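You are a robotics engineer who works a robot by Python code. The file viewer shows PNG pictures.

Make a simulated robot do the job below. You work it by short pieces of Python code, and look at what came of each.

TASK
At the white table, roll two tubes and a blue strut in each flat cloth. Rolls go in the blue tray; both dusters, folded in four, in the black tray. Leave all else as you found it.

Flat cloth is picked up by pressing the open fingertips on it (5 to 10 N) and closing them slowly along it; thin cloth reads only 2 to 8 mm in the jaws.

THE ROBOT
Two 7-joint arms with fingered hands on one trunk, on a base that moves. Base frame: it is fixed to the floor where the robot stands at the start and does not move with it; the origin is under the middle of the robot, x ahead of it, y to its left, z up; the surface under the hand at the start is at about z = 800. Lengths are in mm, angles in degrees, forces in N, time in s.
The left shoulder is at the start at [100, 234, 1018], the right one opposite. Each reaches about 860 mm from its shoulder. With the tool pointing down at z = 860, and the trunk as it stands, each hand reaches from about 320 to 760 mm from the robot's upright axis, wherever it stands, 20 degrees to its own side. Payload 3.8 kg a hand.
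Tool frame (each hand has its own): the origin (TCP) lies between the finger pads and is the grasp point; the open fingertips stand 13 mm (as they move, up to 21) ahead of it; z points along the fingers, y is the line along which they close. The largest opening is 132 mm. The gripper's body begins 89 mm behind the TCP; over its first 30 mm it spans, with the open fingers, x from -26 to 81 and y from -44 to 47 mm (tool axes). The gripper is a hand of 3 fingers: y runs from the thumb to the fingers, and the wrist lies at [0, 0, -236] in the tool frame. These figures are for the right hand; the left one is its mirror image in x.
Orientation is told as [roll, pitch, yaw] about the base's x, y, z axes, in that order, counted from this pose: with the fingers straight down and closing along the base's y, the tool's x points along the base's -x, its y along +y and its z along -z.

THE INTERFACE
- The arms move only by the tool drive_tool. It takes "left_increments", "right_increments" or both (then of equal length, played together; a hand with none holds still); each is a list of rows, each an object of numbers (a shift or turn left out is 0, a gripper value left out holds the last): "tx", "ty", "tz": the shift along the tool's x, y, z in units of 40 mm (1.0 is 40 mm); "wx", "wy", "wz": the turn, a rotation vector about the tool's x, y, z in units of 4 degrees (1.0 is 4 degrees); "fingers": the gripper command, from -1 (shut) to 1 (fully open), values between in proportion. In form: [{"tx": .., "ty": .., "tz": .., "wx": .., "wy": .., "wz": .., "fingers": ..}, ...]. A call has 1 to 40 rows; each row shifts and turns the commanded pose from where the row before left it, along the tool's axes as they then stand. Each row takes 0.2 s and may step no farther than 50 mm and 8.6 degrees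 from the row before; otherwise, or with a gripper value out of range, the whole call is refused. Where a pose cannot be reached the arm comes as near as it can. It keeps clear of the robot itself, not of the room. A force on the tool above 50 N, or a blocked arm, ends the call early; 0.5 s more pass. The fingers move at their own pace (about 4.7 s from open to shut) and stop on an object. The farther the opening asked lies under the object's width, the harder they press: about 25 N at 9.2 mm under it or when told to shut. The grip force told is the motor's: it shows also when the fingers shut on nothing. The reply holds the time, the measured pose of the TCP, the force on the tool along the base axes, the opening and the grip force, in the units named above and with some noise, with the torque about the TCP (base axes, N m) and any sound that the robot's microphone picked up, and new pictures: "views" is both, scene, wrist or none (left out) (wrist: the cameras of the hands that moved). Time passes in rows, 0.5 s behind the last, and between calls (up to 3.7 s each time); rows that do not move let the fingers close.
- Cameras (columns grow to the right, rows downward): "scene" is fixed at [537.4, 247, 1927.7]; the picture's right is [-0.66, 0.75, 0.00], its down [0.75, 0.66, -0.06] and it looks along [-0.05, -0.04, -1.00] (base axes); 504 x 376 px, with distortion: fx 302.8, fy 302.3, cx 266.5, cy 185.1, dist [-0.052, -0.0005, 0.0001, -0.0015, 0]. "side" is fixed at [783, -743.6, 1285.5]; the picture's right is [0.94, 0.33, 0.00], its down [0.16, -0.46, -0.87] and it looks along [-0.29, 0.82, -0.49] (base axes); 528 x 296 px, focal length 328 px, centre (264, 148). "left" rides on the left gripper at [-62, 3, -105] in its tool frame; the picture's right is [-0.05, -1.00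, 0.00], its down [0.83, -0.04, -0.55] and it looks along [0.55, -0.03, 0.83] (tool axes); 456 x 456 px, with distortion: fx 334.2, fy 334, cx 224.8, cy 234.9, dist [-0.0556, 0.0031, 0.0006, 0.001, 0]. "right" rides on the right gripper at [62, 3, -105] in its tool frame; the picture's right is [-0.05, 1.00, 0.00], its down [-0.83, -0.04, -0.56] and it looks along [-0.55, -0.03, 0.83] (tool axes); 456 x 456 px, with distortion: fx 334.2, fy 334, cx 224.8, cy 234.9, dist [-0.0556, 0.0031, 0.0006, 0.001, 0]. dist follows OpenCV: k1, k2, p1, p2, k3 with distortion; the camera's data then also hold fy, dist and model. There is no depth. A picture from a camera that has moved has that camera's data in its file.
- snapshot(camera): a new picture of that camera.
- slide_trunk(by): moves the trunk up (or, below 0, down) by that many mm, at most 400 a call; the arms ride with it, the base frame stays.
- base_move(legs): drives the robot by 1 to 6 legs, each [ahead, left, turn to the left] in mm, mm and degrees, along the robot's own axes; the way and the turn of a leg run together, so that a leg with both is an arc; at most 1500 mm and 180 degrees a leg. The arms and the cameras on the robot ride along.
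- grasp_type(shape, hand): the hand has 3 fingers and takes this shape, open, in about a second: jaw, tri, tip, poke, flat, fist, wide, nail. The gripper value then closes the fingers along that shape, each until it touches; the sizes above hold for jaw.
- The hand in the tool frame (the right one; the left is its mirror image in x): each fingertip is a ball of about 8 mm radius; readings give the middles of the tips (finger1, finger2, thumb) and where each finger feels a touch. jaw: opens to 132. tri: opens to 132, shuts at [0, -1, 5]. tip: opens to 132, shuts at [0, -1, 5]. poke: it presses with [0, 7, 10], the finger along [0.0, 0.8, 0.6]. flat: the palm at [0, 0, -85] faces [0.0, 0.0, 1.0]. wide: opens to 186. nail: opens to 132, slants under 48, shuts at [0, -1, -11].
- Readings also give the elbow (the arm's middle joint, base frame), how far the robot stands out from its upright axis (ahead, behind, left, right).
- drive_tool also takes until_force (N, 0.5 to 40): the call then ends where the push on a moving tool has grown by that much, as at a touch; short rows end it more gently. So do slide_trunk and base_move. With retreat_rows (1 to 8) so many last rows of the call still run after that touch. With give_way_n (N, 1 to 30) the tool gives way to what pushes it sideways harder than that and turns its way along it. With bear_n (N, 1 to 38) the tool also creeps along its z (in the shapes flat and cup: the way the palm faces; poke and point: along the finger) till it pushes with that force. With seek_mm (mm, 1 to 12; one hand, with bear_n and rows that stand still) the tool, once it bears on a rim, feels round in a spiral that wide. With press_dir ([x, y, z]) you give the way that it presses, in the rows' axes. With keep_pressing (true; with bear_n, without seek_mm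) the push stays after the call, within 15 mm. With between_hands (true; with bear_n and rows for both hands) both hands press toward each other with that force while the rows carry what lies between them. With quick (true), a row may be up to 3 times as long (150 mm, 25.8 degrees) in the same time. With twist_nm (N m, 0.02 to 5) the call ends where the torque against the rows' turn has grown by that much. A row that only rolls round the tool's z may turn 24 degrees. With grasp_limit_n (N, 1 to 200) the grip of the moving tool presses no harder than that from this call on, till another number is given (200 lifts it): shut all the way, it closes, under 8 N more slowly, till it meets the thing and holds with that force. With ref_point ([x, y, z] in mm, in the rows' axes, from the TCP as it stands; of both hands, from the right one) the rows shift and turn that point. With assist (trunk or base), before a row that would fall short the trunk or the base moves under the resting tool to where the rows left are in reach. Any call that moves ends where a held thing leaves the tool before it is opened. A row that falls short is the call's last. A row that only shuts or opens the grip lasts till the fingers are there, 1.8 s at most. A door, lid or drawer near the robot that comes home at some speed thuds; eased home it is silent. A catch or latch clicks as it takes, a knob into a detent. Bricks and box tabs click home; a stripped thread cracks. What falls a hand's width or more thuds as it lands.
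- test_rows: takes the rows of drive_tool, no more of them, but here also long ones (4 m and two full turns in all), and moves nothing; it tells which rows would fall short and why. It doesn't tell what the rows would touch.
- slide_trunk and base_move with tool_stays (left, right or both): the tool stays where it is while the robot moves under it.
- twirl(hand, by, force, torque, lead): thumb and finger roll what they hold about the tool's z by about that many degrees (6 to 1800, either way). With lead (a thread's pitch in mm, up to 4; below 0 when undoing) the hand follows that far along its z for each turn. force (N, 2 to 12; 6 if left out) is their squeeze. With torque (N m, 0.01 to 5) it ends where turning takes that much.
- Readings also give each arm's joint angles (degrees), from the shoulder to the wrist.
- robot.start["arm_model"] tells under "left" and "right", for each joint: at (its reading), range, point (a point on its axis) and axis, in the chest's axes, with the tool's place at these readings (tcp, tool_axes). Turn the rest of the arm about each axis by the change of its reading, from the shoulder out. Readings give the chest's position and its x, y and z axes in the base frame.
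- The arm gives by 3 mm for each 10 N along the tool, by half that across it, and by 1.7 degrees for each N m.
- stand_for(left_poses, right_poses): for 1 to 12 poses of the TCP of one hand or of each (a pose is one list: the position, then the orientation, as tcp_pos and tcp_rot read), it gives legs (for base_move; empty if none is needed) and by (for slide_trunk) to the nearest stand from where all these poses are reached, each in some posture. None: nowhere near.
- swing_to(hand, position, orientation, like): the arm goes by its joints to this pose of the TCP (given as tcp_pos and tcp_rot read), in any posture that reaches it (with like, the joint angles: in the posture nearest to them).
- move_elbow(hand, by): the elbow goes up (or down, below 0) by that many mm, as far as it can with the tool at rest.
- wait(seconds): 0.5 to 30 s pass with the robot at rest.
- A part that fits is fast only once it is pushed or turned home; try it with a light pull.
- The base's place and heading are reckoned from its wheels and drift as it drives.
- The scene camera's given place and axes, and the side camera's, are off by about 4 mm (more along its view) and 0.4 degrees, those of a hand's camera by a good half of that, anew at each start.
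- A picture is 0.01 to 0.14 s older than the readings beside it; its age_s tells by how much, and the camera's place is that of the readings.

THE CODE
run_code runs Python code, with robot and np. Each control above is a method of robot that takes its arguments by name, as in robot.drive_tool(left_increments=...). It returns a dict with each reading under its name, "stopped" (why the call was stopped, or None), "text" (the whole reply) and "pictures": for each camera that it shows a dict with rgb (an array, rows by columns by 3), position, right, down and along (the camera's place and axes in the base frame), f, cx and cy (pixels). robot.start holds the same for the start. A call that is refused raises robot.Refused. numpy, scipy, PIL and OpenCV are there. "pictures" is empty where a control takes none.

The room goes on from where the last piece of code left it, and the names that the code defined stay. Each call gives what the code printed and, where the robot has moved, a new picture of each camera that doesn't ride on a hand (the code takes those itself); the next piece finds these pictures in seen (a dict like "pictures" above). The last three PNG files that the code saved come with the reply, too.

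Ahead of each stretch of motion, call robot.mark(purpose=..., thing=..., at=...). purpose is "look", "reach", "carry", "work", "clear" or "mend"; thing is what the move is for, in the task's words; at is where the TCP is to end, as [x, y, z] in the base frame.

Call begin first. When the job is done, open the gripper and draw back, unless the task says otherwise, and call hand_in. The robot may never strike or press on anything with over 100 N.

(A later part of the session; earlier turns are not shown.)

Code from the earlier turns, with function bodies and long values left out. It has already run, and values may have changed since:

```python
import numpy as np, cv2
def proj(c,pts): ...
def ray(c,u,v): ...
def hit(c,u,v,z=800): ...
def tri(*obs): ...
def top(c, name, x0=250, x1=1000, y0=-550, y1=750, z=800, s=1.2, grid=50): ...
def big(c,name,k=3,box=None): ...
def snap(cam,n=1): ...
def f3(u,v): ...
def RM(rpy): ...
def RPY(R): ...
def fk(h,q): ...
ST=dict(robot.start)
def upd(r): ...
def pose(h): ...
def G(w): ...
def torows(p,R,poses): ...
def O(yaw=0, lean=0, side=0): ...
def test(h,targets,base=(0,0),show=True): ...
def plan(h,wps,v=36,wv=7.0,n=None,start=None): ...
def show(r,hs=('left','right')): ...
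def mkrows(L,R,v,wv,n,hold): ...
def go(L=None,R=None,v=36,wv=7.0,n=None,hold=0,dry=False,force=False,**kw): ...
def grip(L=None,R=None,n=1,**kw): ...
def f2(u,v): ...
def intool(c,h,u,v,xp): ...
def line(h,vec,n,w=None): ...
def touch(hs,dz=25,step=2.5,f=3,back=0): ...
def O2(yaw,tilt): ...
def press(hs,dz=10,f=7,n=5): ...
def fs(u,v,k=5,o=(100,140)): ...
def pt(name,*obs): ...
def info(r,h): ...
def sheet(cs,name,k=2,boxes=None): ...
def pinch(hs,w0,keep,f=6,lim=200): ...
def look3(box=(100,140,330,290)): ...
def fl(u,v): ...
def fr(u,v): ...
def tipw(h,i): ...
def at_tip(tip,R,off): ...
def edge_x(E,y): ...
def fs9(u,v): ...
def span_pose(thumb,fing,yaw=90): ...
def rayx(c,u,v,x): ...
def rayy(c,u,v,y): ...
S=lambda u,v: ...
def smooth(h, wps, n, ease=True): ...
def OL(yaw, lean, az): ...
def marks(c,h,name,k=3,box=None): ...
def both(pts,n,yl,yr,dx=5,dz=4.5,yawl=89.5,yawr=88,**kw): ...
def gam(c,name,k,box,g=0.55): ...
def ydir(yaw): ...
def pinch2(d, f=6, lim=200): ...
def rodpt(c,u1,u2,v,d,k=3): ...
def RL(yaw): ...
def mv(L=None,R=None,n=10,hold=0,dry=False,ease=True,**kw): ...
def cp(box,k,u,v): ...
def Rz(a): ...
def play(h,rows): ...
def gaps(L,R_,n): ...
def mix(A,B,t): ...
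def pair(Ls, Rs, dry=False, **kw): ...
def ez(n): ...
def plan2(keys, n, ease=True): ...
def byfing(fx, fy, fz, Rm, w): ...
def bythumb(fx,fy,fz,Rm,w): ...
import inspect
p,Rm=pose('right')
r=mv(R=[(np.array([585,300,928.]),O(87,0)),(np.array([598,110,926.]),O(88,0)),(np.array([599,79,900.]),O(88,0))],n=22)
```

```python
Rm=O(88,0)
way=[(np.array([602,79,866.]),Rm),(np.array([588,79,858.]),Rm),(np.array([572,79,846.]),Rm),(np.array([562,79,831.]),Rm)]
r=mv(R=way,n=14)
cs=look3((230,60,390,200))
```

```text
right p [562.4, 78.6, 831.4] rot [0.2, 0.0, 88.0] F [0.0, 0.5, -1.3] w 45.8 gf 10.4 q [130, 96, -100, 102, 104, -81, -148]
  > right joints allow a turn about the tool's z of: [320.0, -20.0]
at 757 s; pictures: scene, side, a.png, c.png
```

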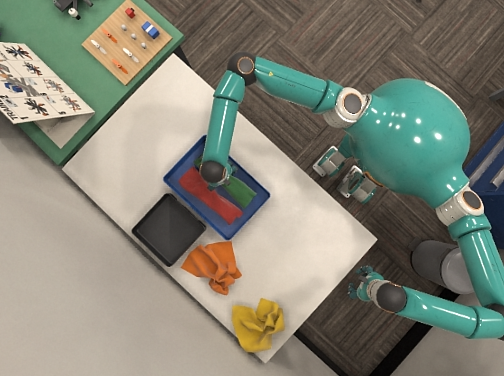

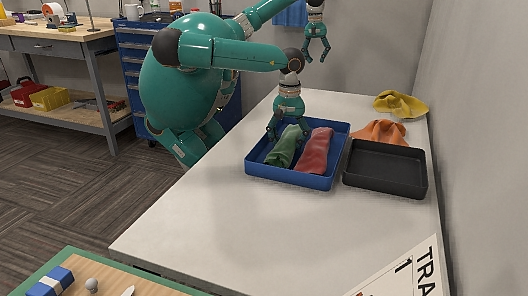

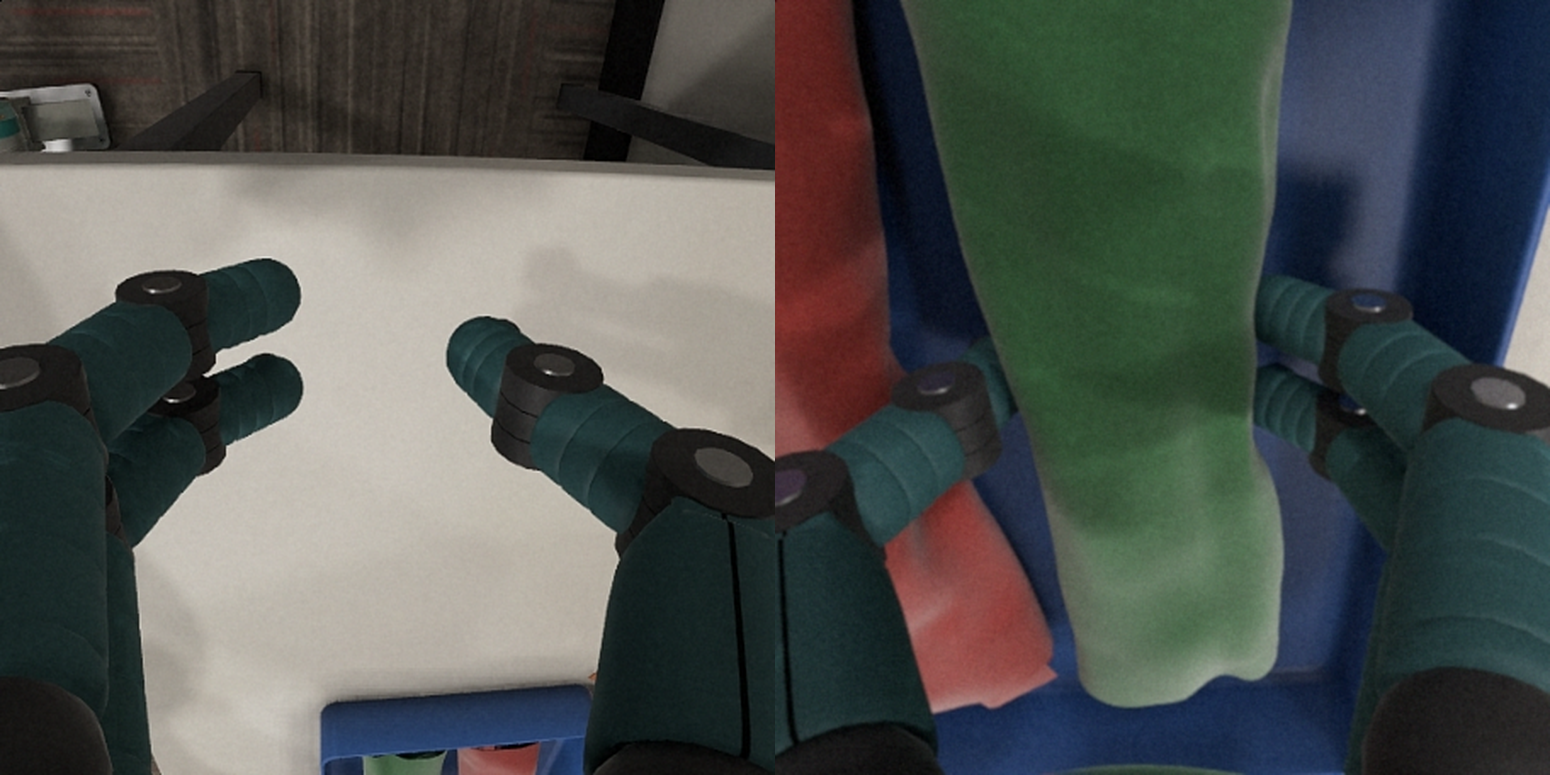

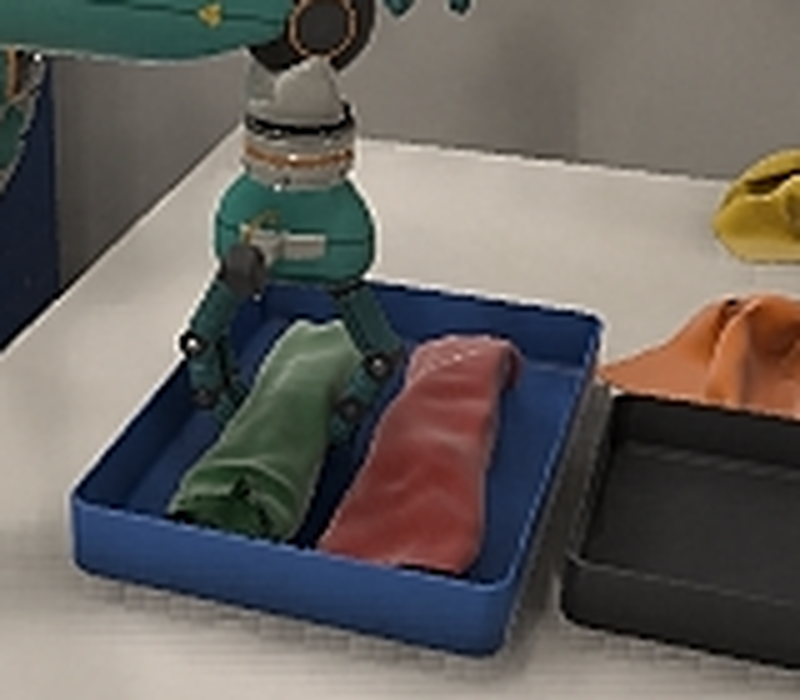

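```python
p,Rm=pose('right')
r=mv(R=[(np.array([560,78.6,819.5]),Rm)],n=6,until_force=2.5)
robot.mark(purpose="clear", thing="green roll", at=[560,79,900])
p,Rm=pose('right')
r=mv(R=[(p,Rm,64)],n=5,hold=2)
cs=look3((230,60,390,200))
```

```text
STOPPED stopped in row 5 (right hand): the force on the tool changed by as much as was asked; the commanded pose now lies on the row's line, as far along as the tool got
right p [560.9, 79.1, 827.0] rot [0.1, 0.0, 88.0] F [0.4, 0.0, -1.3] w 24.8 gf 10.1 q [132, 96, -104, 102, 104, -80, -148]
  > right joints allow a turn about the tool's z of: [320.0, -20.0]
  > stopped in row 5 (right hand): the force on the tool changed by as much as was asked; the commanded pose now lies on the row's line, as far along as the tool got
right p [561.0, 79.0, 827.0] rot [0.2, 0.0, 88.0] F [0.4, 0.2, -0.6] w 63.6 gf 0.1 q [132, 96, -104, 102, 104, -80, -148]
  > right joints allow a turn about the tool's z of: [320.0, -20.0]
at 761 s; pictures: scene, side, a.png, c.png
```

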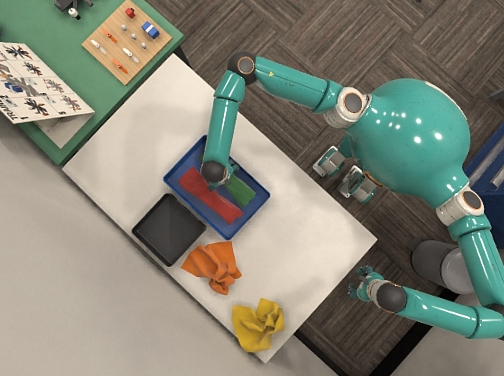

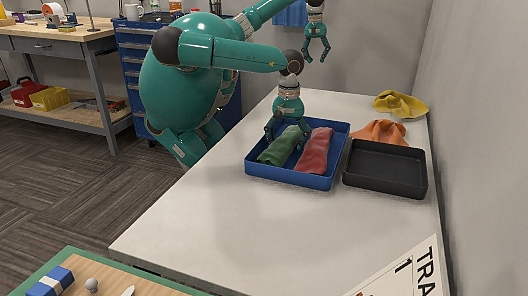

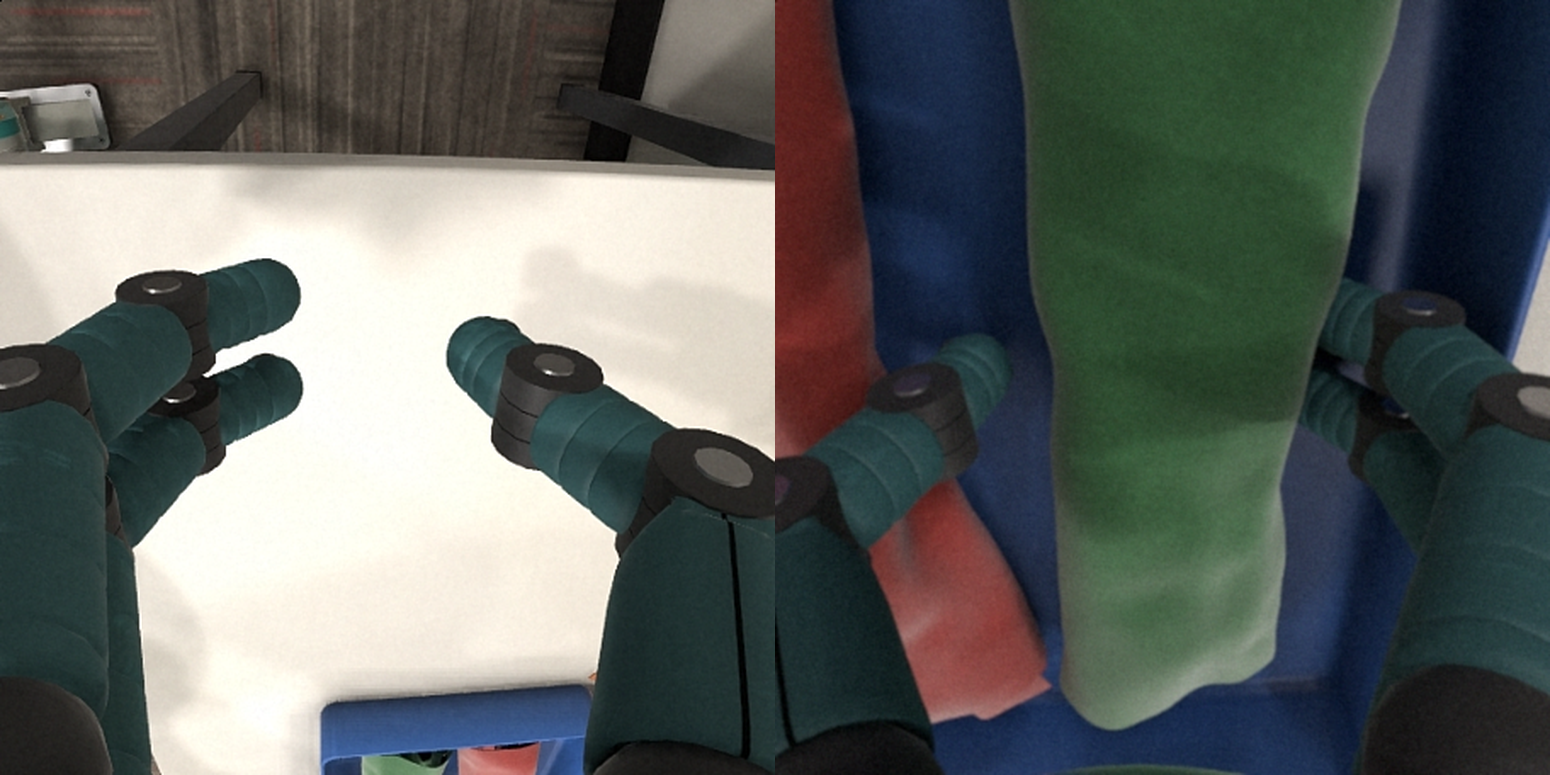

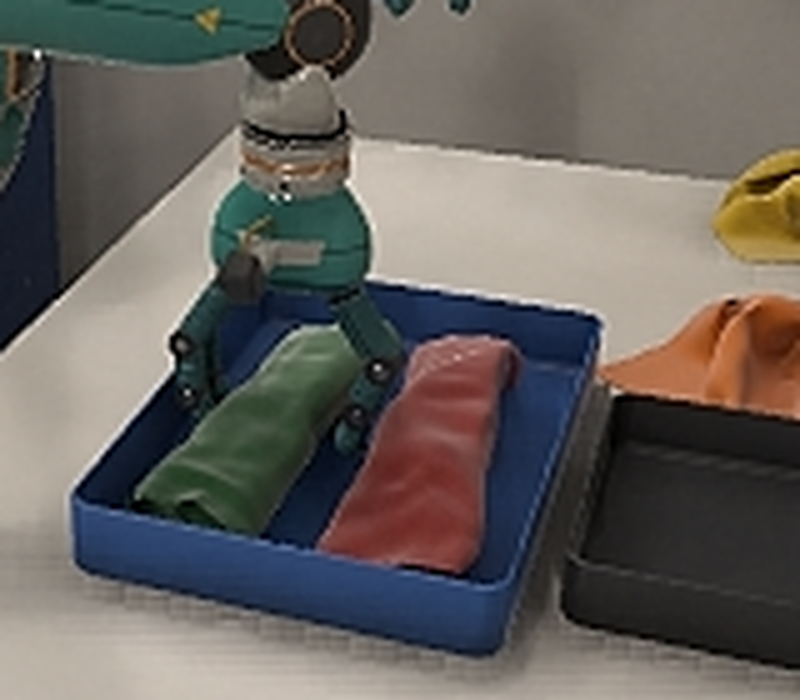

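```python
p,Rm=pose('right')
r=mv(R=[(p+np.array([-4,0,8.]),Rm),(p+np.array([-4,0,45.]),Rm),(np.array([575,90,950.]),O(80,0))],n=12)
cs=look3((230,60,450,200))
c=snap('scene',3)
top(c,'b.png',350,1000,-120,680,810,1.5,50)
```

```text
right p [574.9, 90.4, 949.5] rot [0.1, -0.2, 80.1] F [0.2, 0.4, -0.2] w 63.6 gf 0.1 q [144, 93, -98, 92, 110, -97, -141]
  > right joints allow a turn about the tool's z of: [310.0, -30.0]
at 763 s; pictures: scene, side, a.png, c.png, b.png
```

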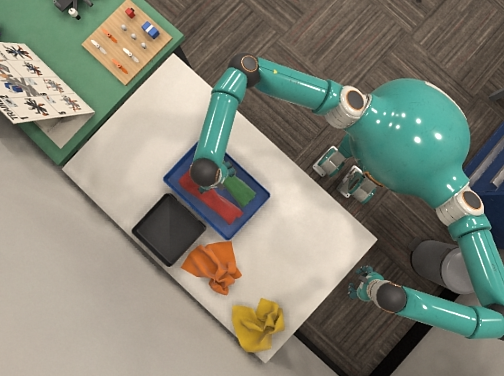

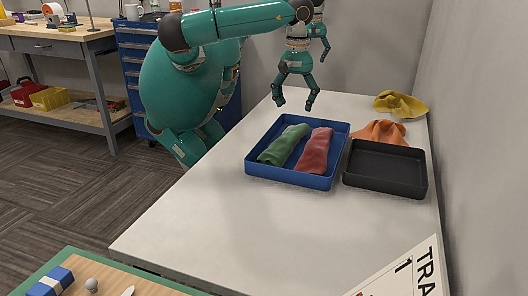

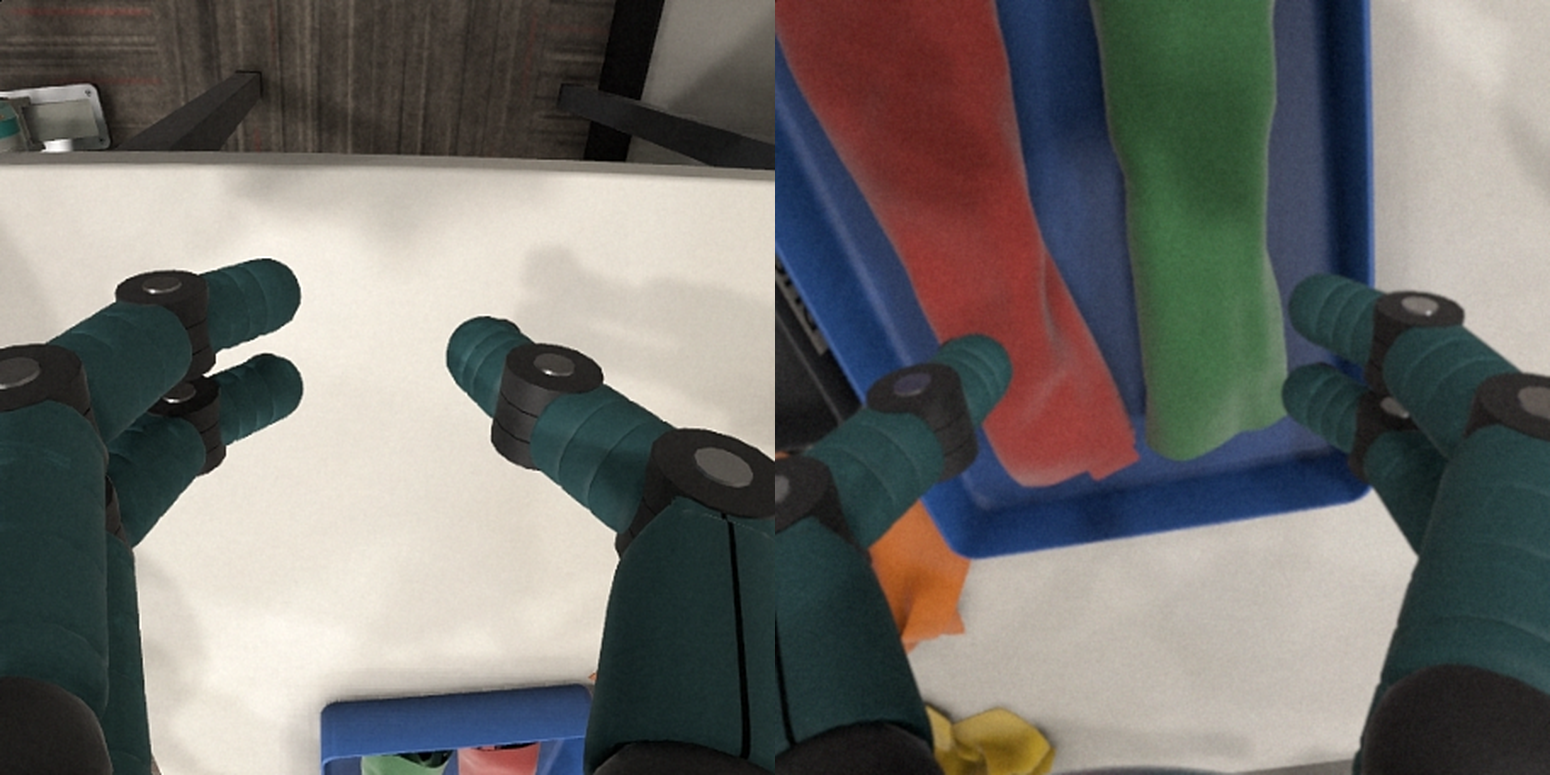

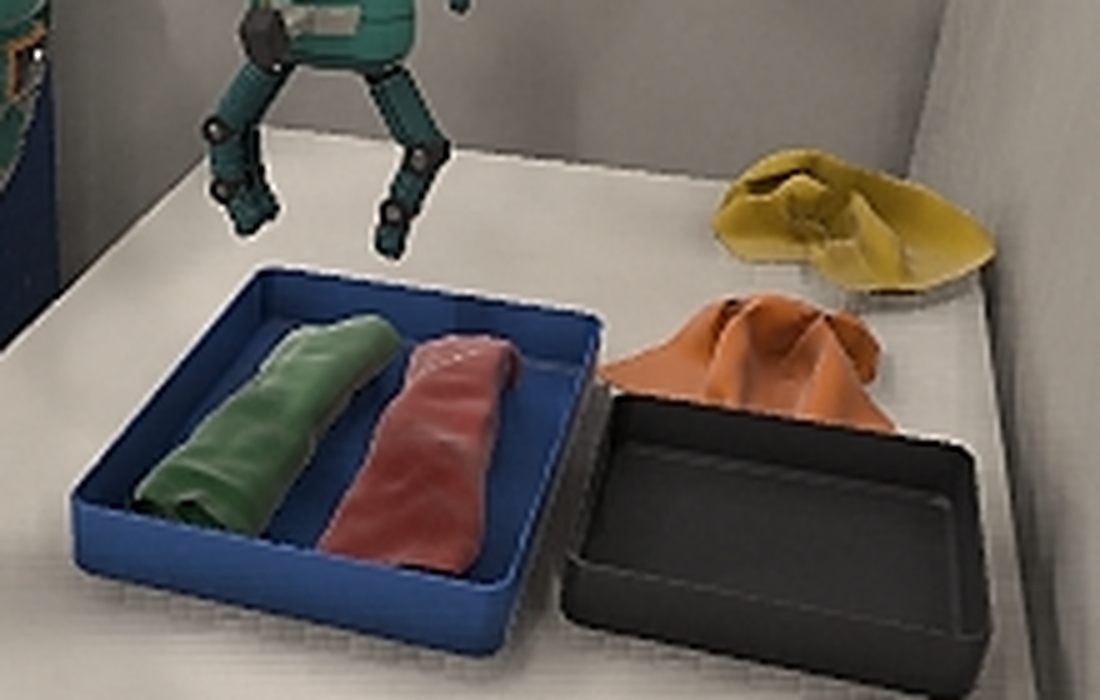

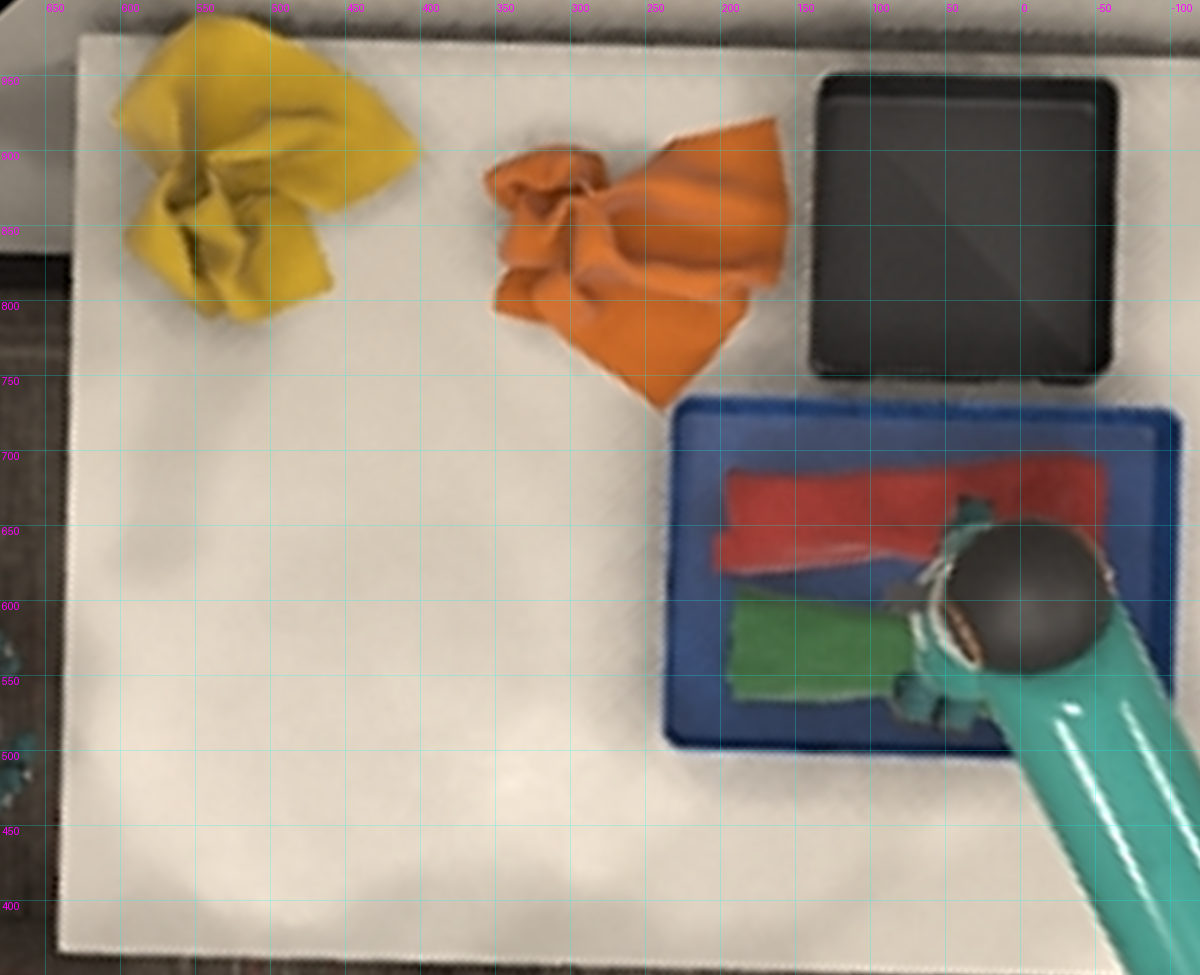

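```python
c=snap('scene',8)
top(c,'a.png',700,1000,130,400,805,4,50)
top(c,'b.png',740,1010,370,640,805,4,50)
cs_=snap('side',8)
gam(cs_,'c.png',11,(340,80,440,150),1.0)
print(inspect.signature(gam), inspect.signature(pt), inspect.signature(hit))
print(ST.keys())
```

```text
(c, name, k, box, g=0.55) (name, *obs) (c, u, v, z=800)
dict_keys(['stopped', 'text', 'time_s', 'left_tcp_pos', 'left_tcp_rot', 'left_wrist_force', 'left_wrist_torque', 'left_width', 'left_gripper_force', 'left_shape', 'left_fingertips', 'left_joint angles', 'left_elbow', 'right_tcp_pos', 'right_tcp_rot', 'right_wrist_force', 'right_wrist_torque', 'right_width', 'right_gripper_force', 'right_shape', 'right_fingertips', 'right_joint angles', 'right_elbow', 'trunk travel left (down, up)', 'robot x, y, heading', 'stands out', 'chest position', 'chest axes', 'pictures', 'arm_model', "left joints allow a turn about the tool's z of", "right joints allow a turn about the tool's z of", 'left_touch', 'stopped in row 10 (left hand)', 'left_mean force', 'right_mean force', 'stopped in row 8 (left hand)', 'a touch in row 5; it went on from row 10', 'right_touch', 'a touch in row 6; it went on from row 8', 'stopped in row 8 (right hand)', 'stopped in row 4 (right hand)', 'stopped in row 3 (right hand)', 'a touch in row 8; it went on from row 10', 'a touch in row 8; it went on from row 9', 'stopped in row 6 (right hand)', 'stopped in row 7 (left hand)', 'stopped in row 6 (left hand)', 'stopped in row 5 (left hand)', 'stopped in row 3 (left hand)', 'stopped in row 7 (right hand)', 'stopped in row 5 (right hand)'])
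at 763 s; pictures: a.png, b.png, c.png
```

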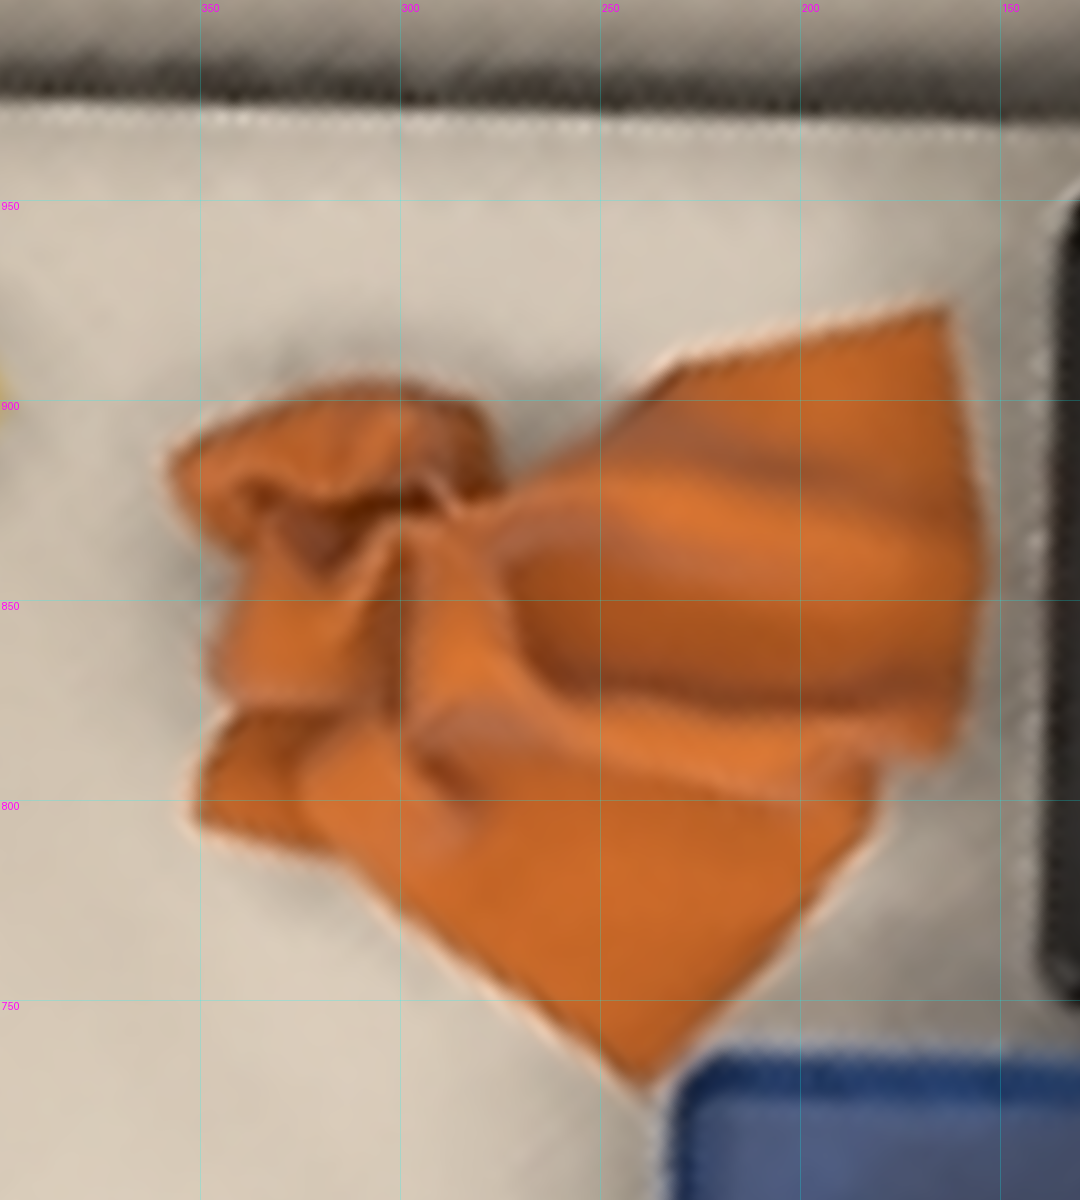

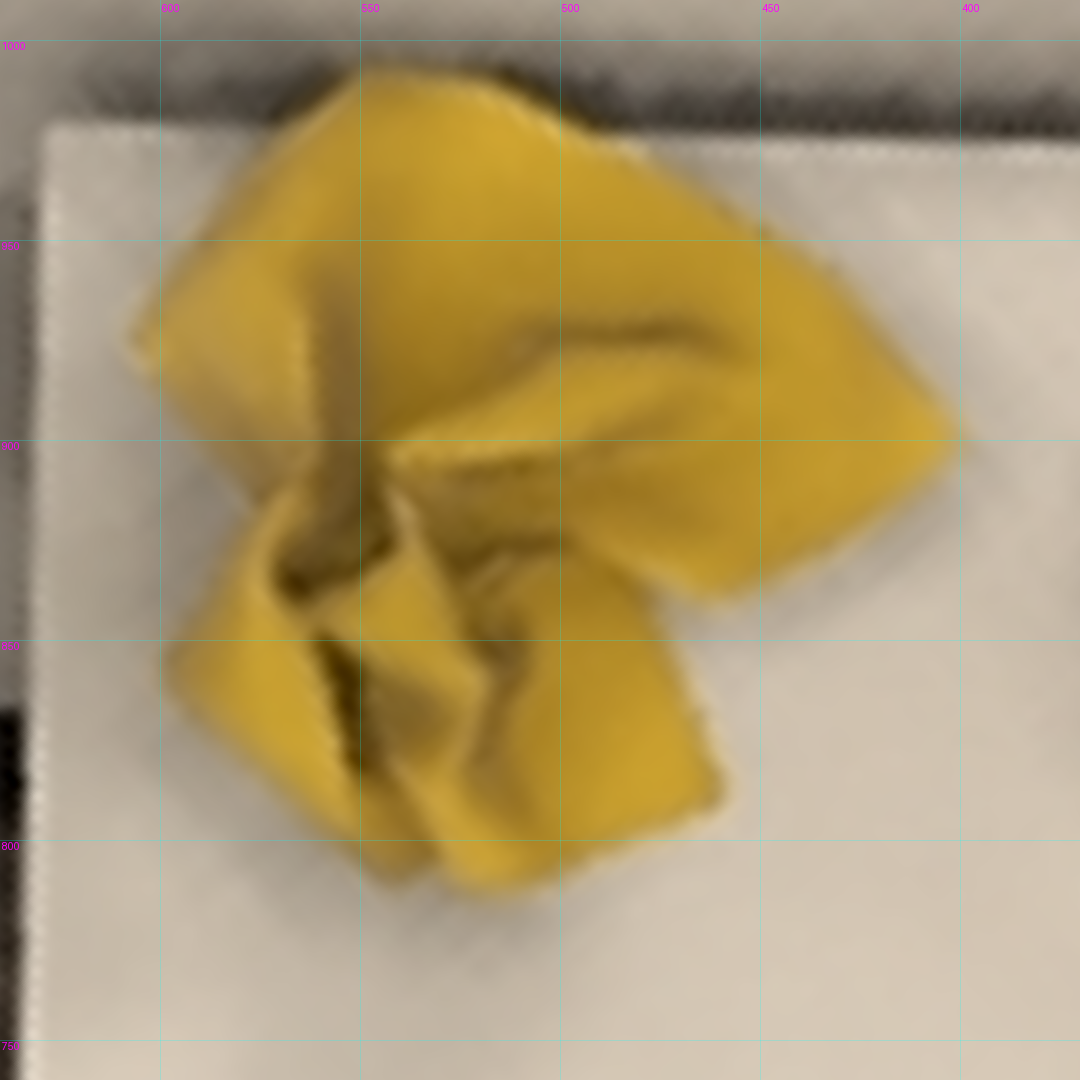

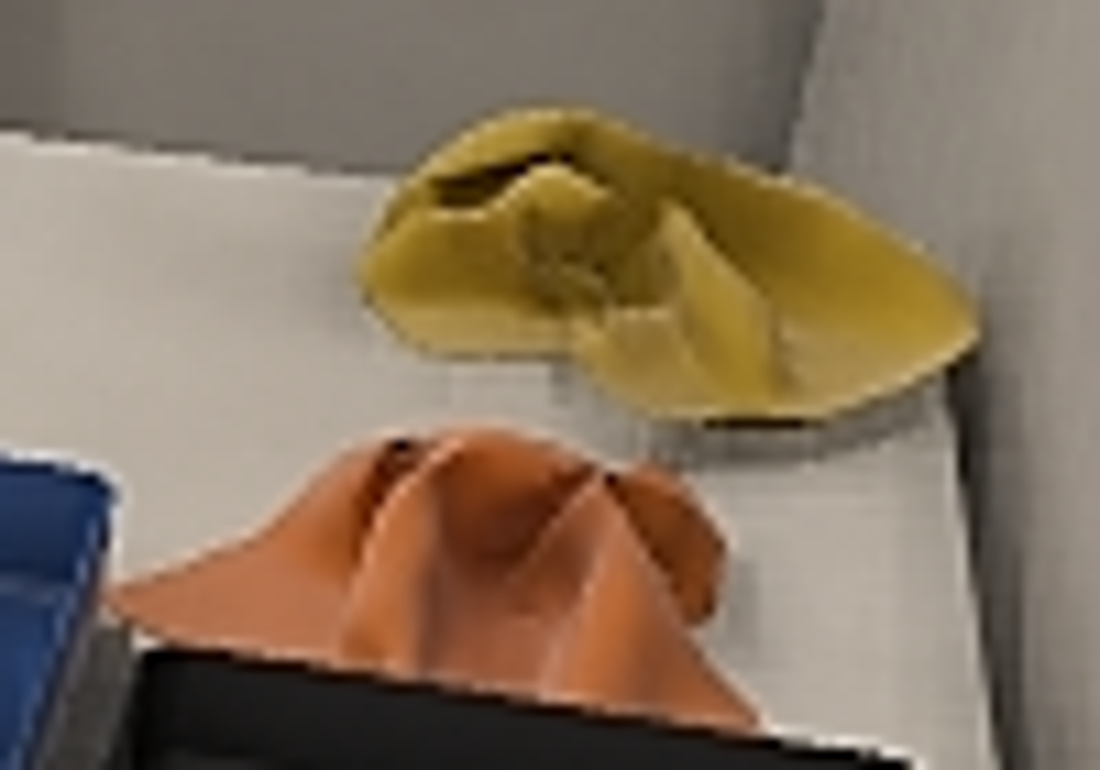

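```python
print(ST['stands out'], ST['robot x, y, heading'], ST['chest position'], ST['trunk travel left (down, up)'])
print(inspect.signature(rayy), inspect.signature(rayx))
for u,v in [(240,85),(238,100),(226,110),(215,115),(224,132),(207,148)]:
    print((u,v), rayy(cs_,u,v,465))
for u,v in [(318,170),(345,195),(313,165),(350,200)]:
    print(hit(c,u,v,80))
gam(cs_,'c.png',6,(120,0,300,180),0.8)
for yaw in (143,-37):
    print(yaw)
    test('left',[(np.array([700,330,900.]),O(yaw if yaw>0 else 20,0)),(np.array([766,256,812.]),O(yaw,0))],base=(76,-135))
```

```text
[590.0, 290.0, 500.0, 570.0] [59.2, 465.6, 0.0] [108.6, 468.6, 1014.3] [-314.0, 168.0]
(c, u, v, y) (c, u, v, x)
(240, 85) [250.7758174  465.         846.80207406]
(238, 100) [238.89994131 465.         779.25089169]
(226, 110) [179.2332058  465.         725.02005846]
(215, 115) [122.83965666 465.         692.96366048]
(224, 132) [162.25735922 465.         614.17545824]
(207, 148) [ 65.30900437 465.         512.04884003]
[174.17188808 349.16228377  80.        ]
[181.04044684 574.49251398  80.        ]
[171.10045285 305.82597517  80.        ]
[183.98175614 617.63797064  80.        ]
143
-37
at 763 s; pictures: scene, side, c.png
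```

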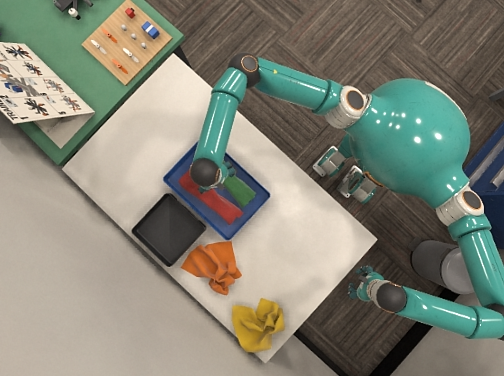

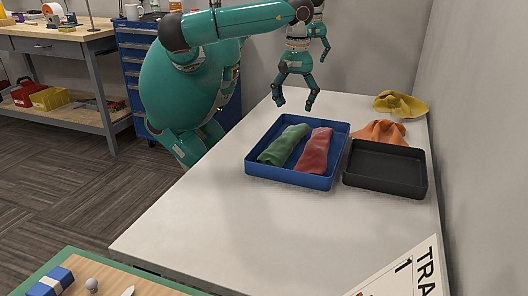

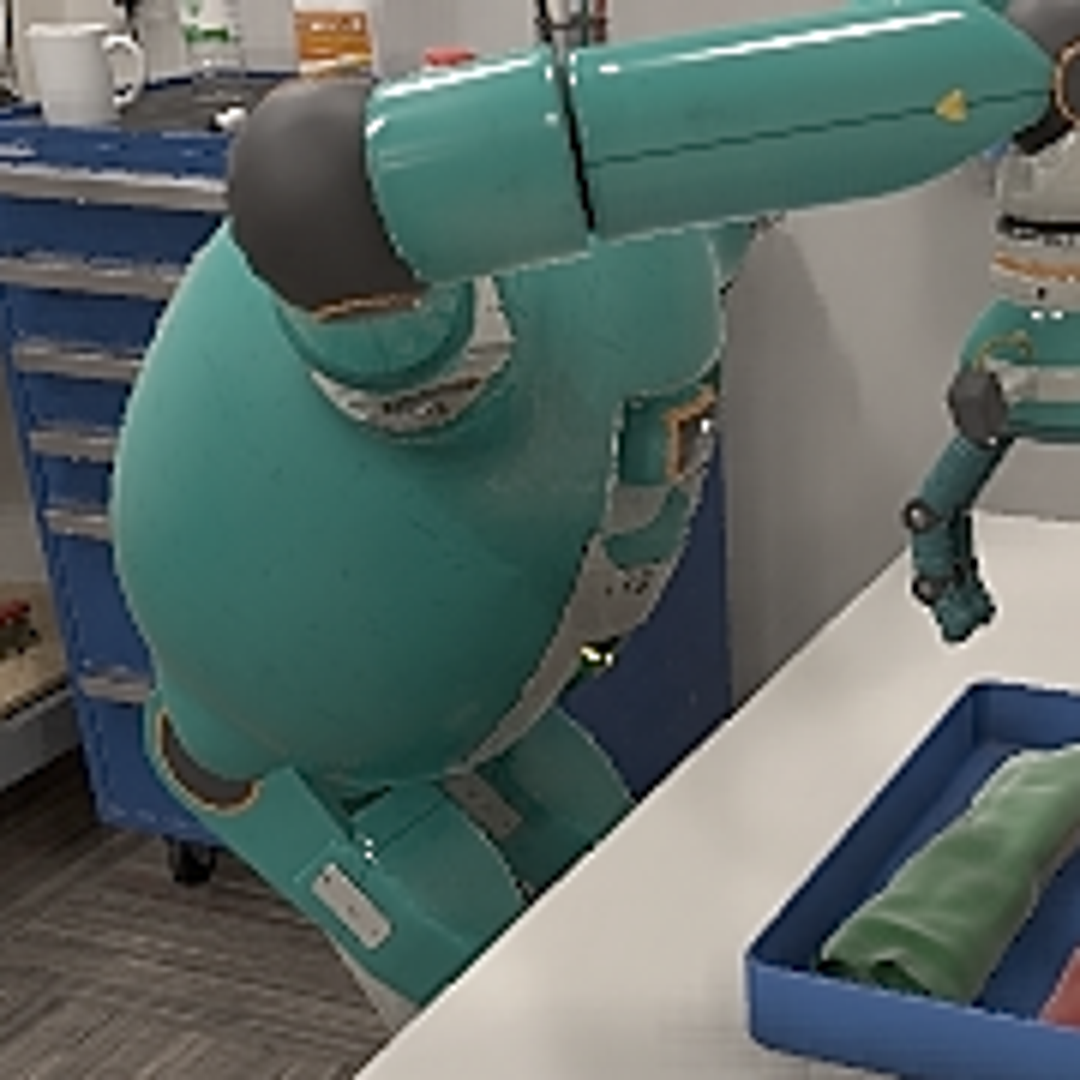

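```python
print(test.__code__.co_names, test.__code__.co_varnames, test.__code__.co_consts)
for yaw in (143,-37):
    r=test('left',[(np.array([700,330,900.]),O(yaw if yaw>0 else 20,0)),(np.array([766,256,812.]),O(yaw,0))],base=(80,-135))
    print(yaw, r)
```

```text
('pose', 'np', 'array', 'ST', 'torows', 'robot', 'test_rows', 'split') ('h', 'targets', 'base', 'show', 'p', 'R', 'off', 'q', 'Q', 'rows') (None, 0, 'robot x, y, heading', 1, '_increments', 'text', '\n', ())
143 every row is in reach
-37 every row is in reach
at 763 s; pictures: scene, side
```

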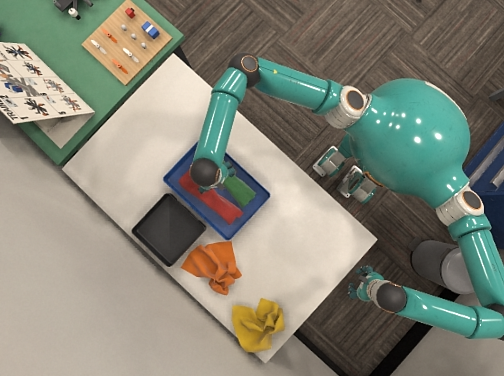

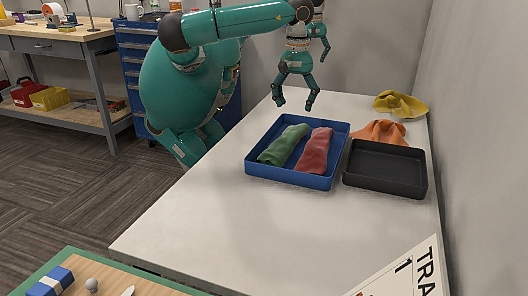

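```python
import dis
B=(140,330)
for yaw in (143,):
    print(test('left',[(np.array([700,330,900.]),O(yaw,0)),(np.array([766,256,812.]),O(yaw,0)),(np.array([520,520,830.]),O(yaw,0))],base=B))
print(test('left',[(np.array([700,330,900.]),O(143,0)),(np.array([800,230,812.]),O(143,0))],base=B))
print(test('left',[(np.array([520,560,900.]),O(90,0)),(np.array([520,560,812.]),O(90,0))],base=B))
print(test('left',[(np.array([560,560,1100.]),O(90,30)),(np.array([660,560,950.]),O(90,0))],base=B))
for yaw in (120,135,150):
    print(yaw,test('right',[(np.array([650,200,950.]),O(100,0)),(np.array([690,370,817.]),O(yaw,0))],base=B))
print(test('right',[(np.array([520,370,900.]),O(90,0)),(np.array([520,370,817.]),O(90,0))],base=B))
print([ (i.opname,i.argval) for i in dis.get_instructions(test)][:40])
```

```text
every row is in reach
left hand would fall short: row 2 (row 2: the arm is stretched; short by 44.0 mm and 0.0 degrees; no clear posture reaches the last pose from here; it does with the base 100.0 mm ahead and 0.0 to the left; it does with the tool turned by [4.0, -30.0, 0.0] degrees about the base axes; with assist the robot looks for a place from which the rows are in reach)
every row is in reach
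every row is in reach
120 every row is in reach
135 every row is in reach
150 every row is in reach
every row is in reach
[('RESUME', 0), ('LOAD_GLOBAL', 'pose'), ('LOAD_FAST', 'h'), ('CALL', 1), ('UNPACK_SEQUENCE', 2), ('STORE_FAST_STORE_FAST', ('p', 'R')), ('LOAD_GLOBAL', 'np'), ('LOAD_ATTR', 'array'), ('LOAD_FAST', 'base'), ('LOAD_CONST', 0), ('BINARY_SUBSCR', None), ('LOAD_GLOBAL', 'ST'), ('LOAD_CONST', 'robot x, y, heading'), ('BINARY_SUBSCR', None), ('LOAD_CONST', 0), ('BINARY_SUBSCR', None), ('BINARY_OP', 10), ('LOAD_FAST', 'base'), ('LOAD_CONST', 1), ('BINARY_SUBSCR', None), ('LOAD_GLOBAL', 'ST'), ('LOAD_CONST', 'robot x, y, heading'), ('BINARY_SUBSCR', None), ('LOAD_CONST', 1), ('BINARY_SUBSCR', None), ('BINARY_OP', 10), ('LOAD_CONST', 0), ('BUILD_LIST', 3), ('CALL', 1), ('STORE_FAST', 'off'), ('LOAD_GLOBAL', 'torows'), ('LOAD_FAST_LOAD_FAST', ('p', 'R')), ('LOAD_FAST', 'targets'), ('GET_ITER', None), ('LOAD_FAST_AND_CLEAR', 'q'), ('LOAD_FAST_AND_CLEAR', 'Q'), ('SWAP', 3), ('BUILD_LIST', 0), ('SWAP', 2), ('GET_ITER', None)]
at 763 s; pictures: scene, side
```

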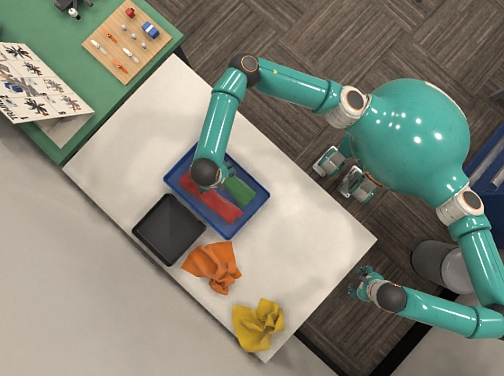

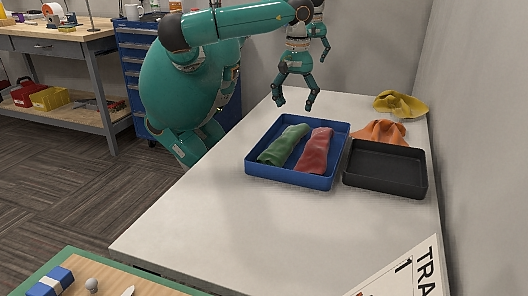

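```python
robot.mark(purpose="reach", thing="orange duster", at=[766,245,812])
r=robot.base_move(legs=[[86,-155,0]]); upd(r); print(r['stopped'], r['robot x, y, heading'])
print(pose('left')[0], pose('right')[0])
r=mv(L=[(np.array([700,350,925.]),O(120,3),32),(np.array([760,255,885.]),O(143,0),32)],
     R=[(np.array([600,-20,960.]),O(90,0),32),(np.array([560,20,970.]),O(100,0),32)],n=14)
cs=look3((280,60,440,170))
top(cs[0],'b.png',680,930,120,400,798,4,50)
```

```text
None [140.4, 313.2, 0.2]
[607.3 485.9 930.2] [662.  -64.3 949.9]
left p [759.9, 254.9, 883.9] rot [0.0, 0.1, 143.1] F [-0.2, 0.3, 0.9] w 30.9 gf 0.0 q [142, 19, -103, 40, -57, 88, 100]
right p [560.1, 19.2, 970.2] rot [-0.2, 0.2, 99.9] F [0.4, 0.0, -0.4] w 31.7 gf 0.0 q [148, 98, -90, 119, 117, -100, -137]
  > left joints allow a turn about the tool's z of: [270.0, -80.0]
  > right joints allow a turn about the tool's z of: [310.0, -30.0]
at 769 s; pictures: scene, side, a.png, c.png, b.png
```

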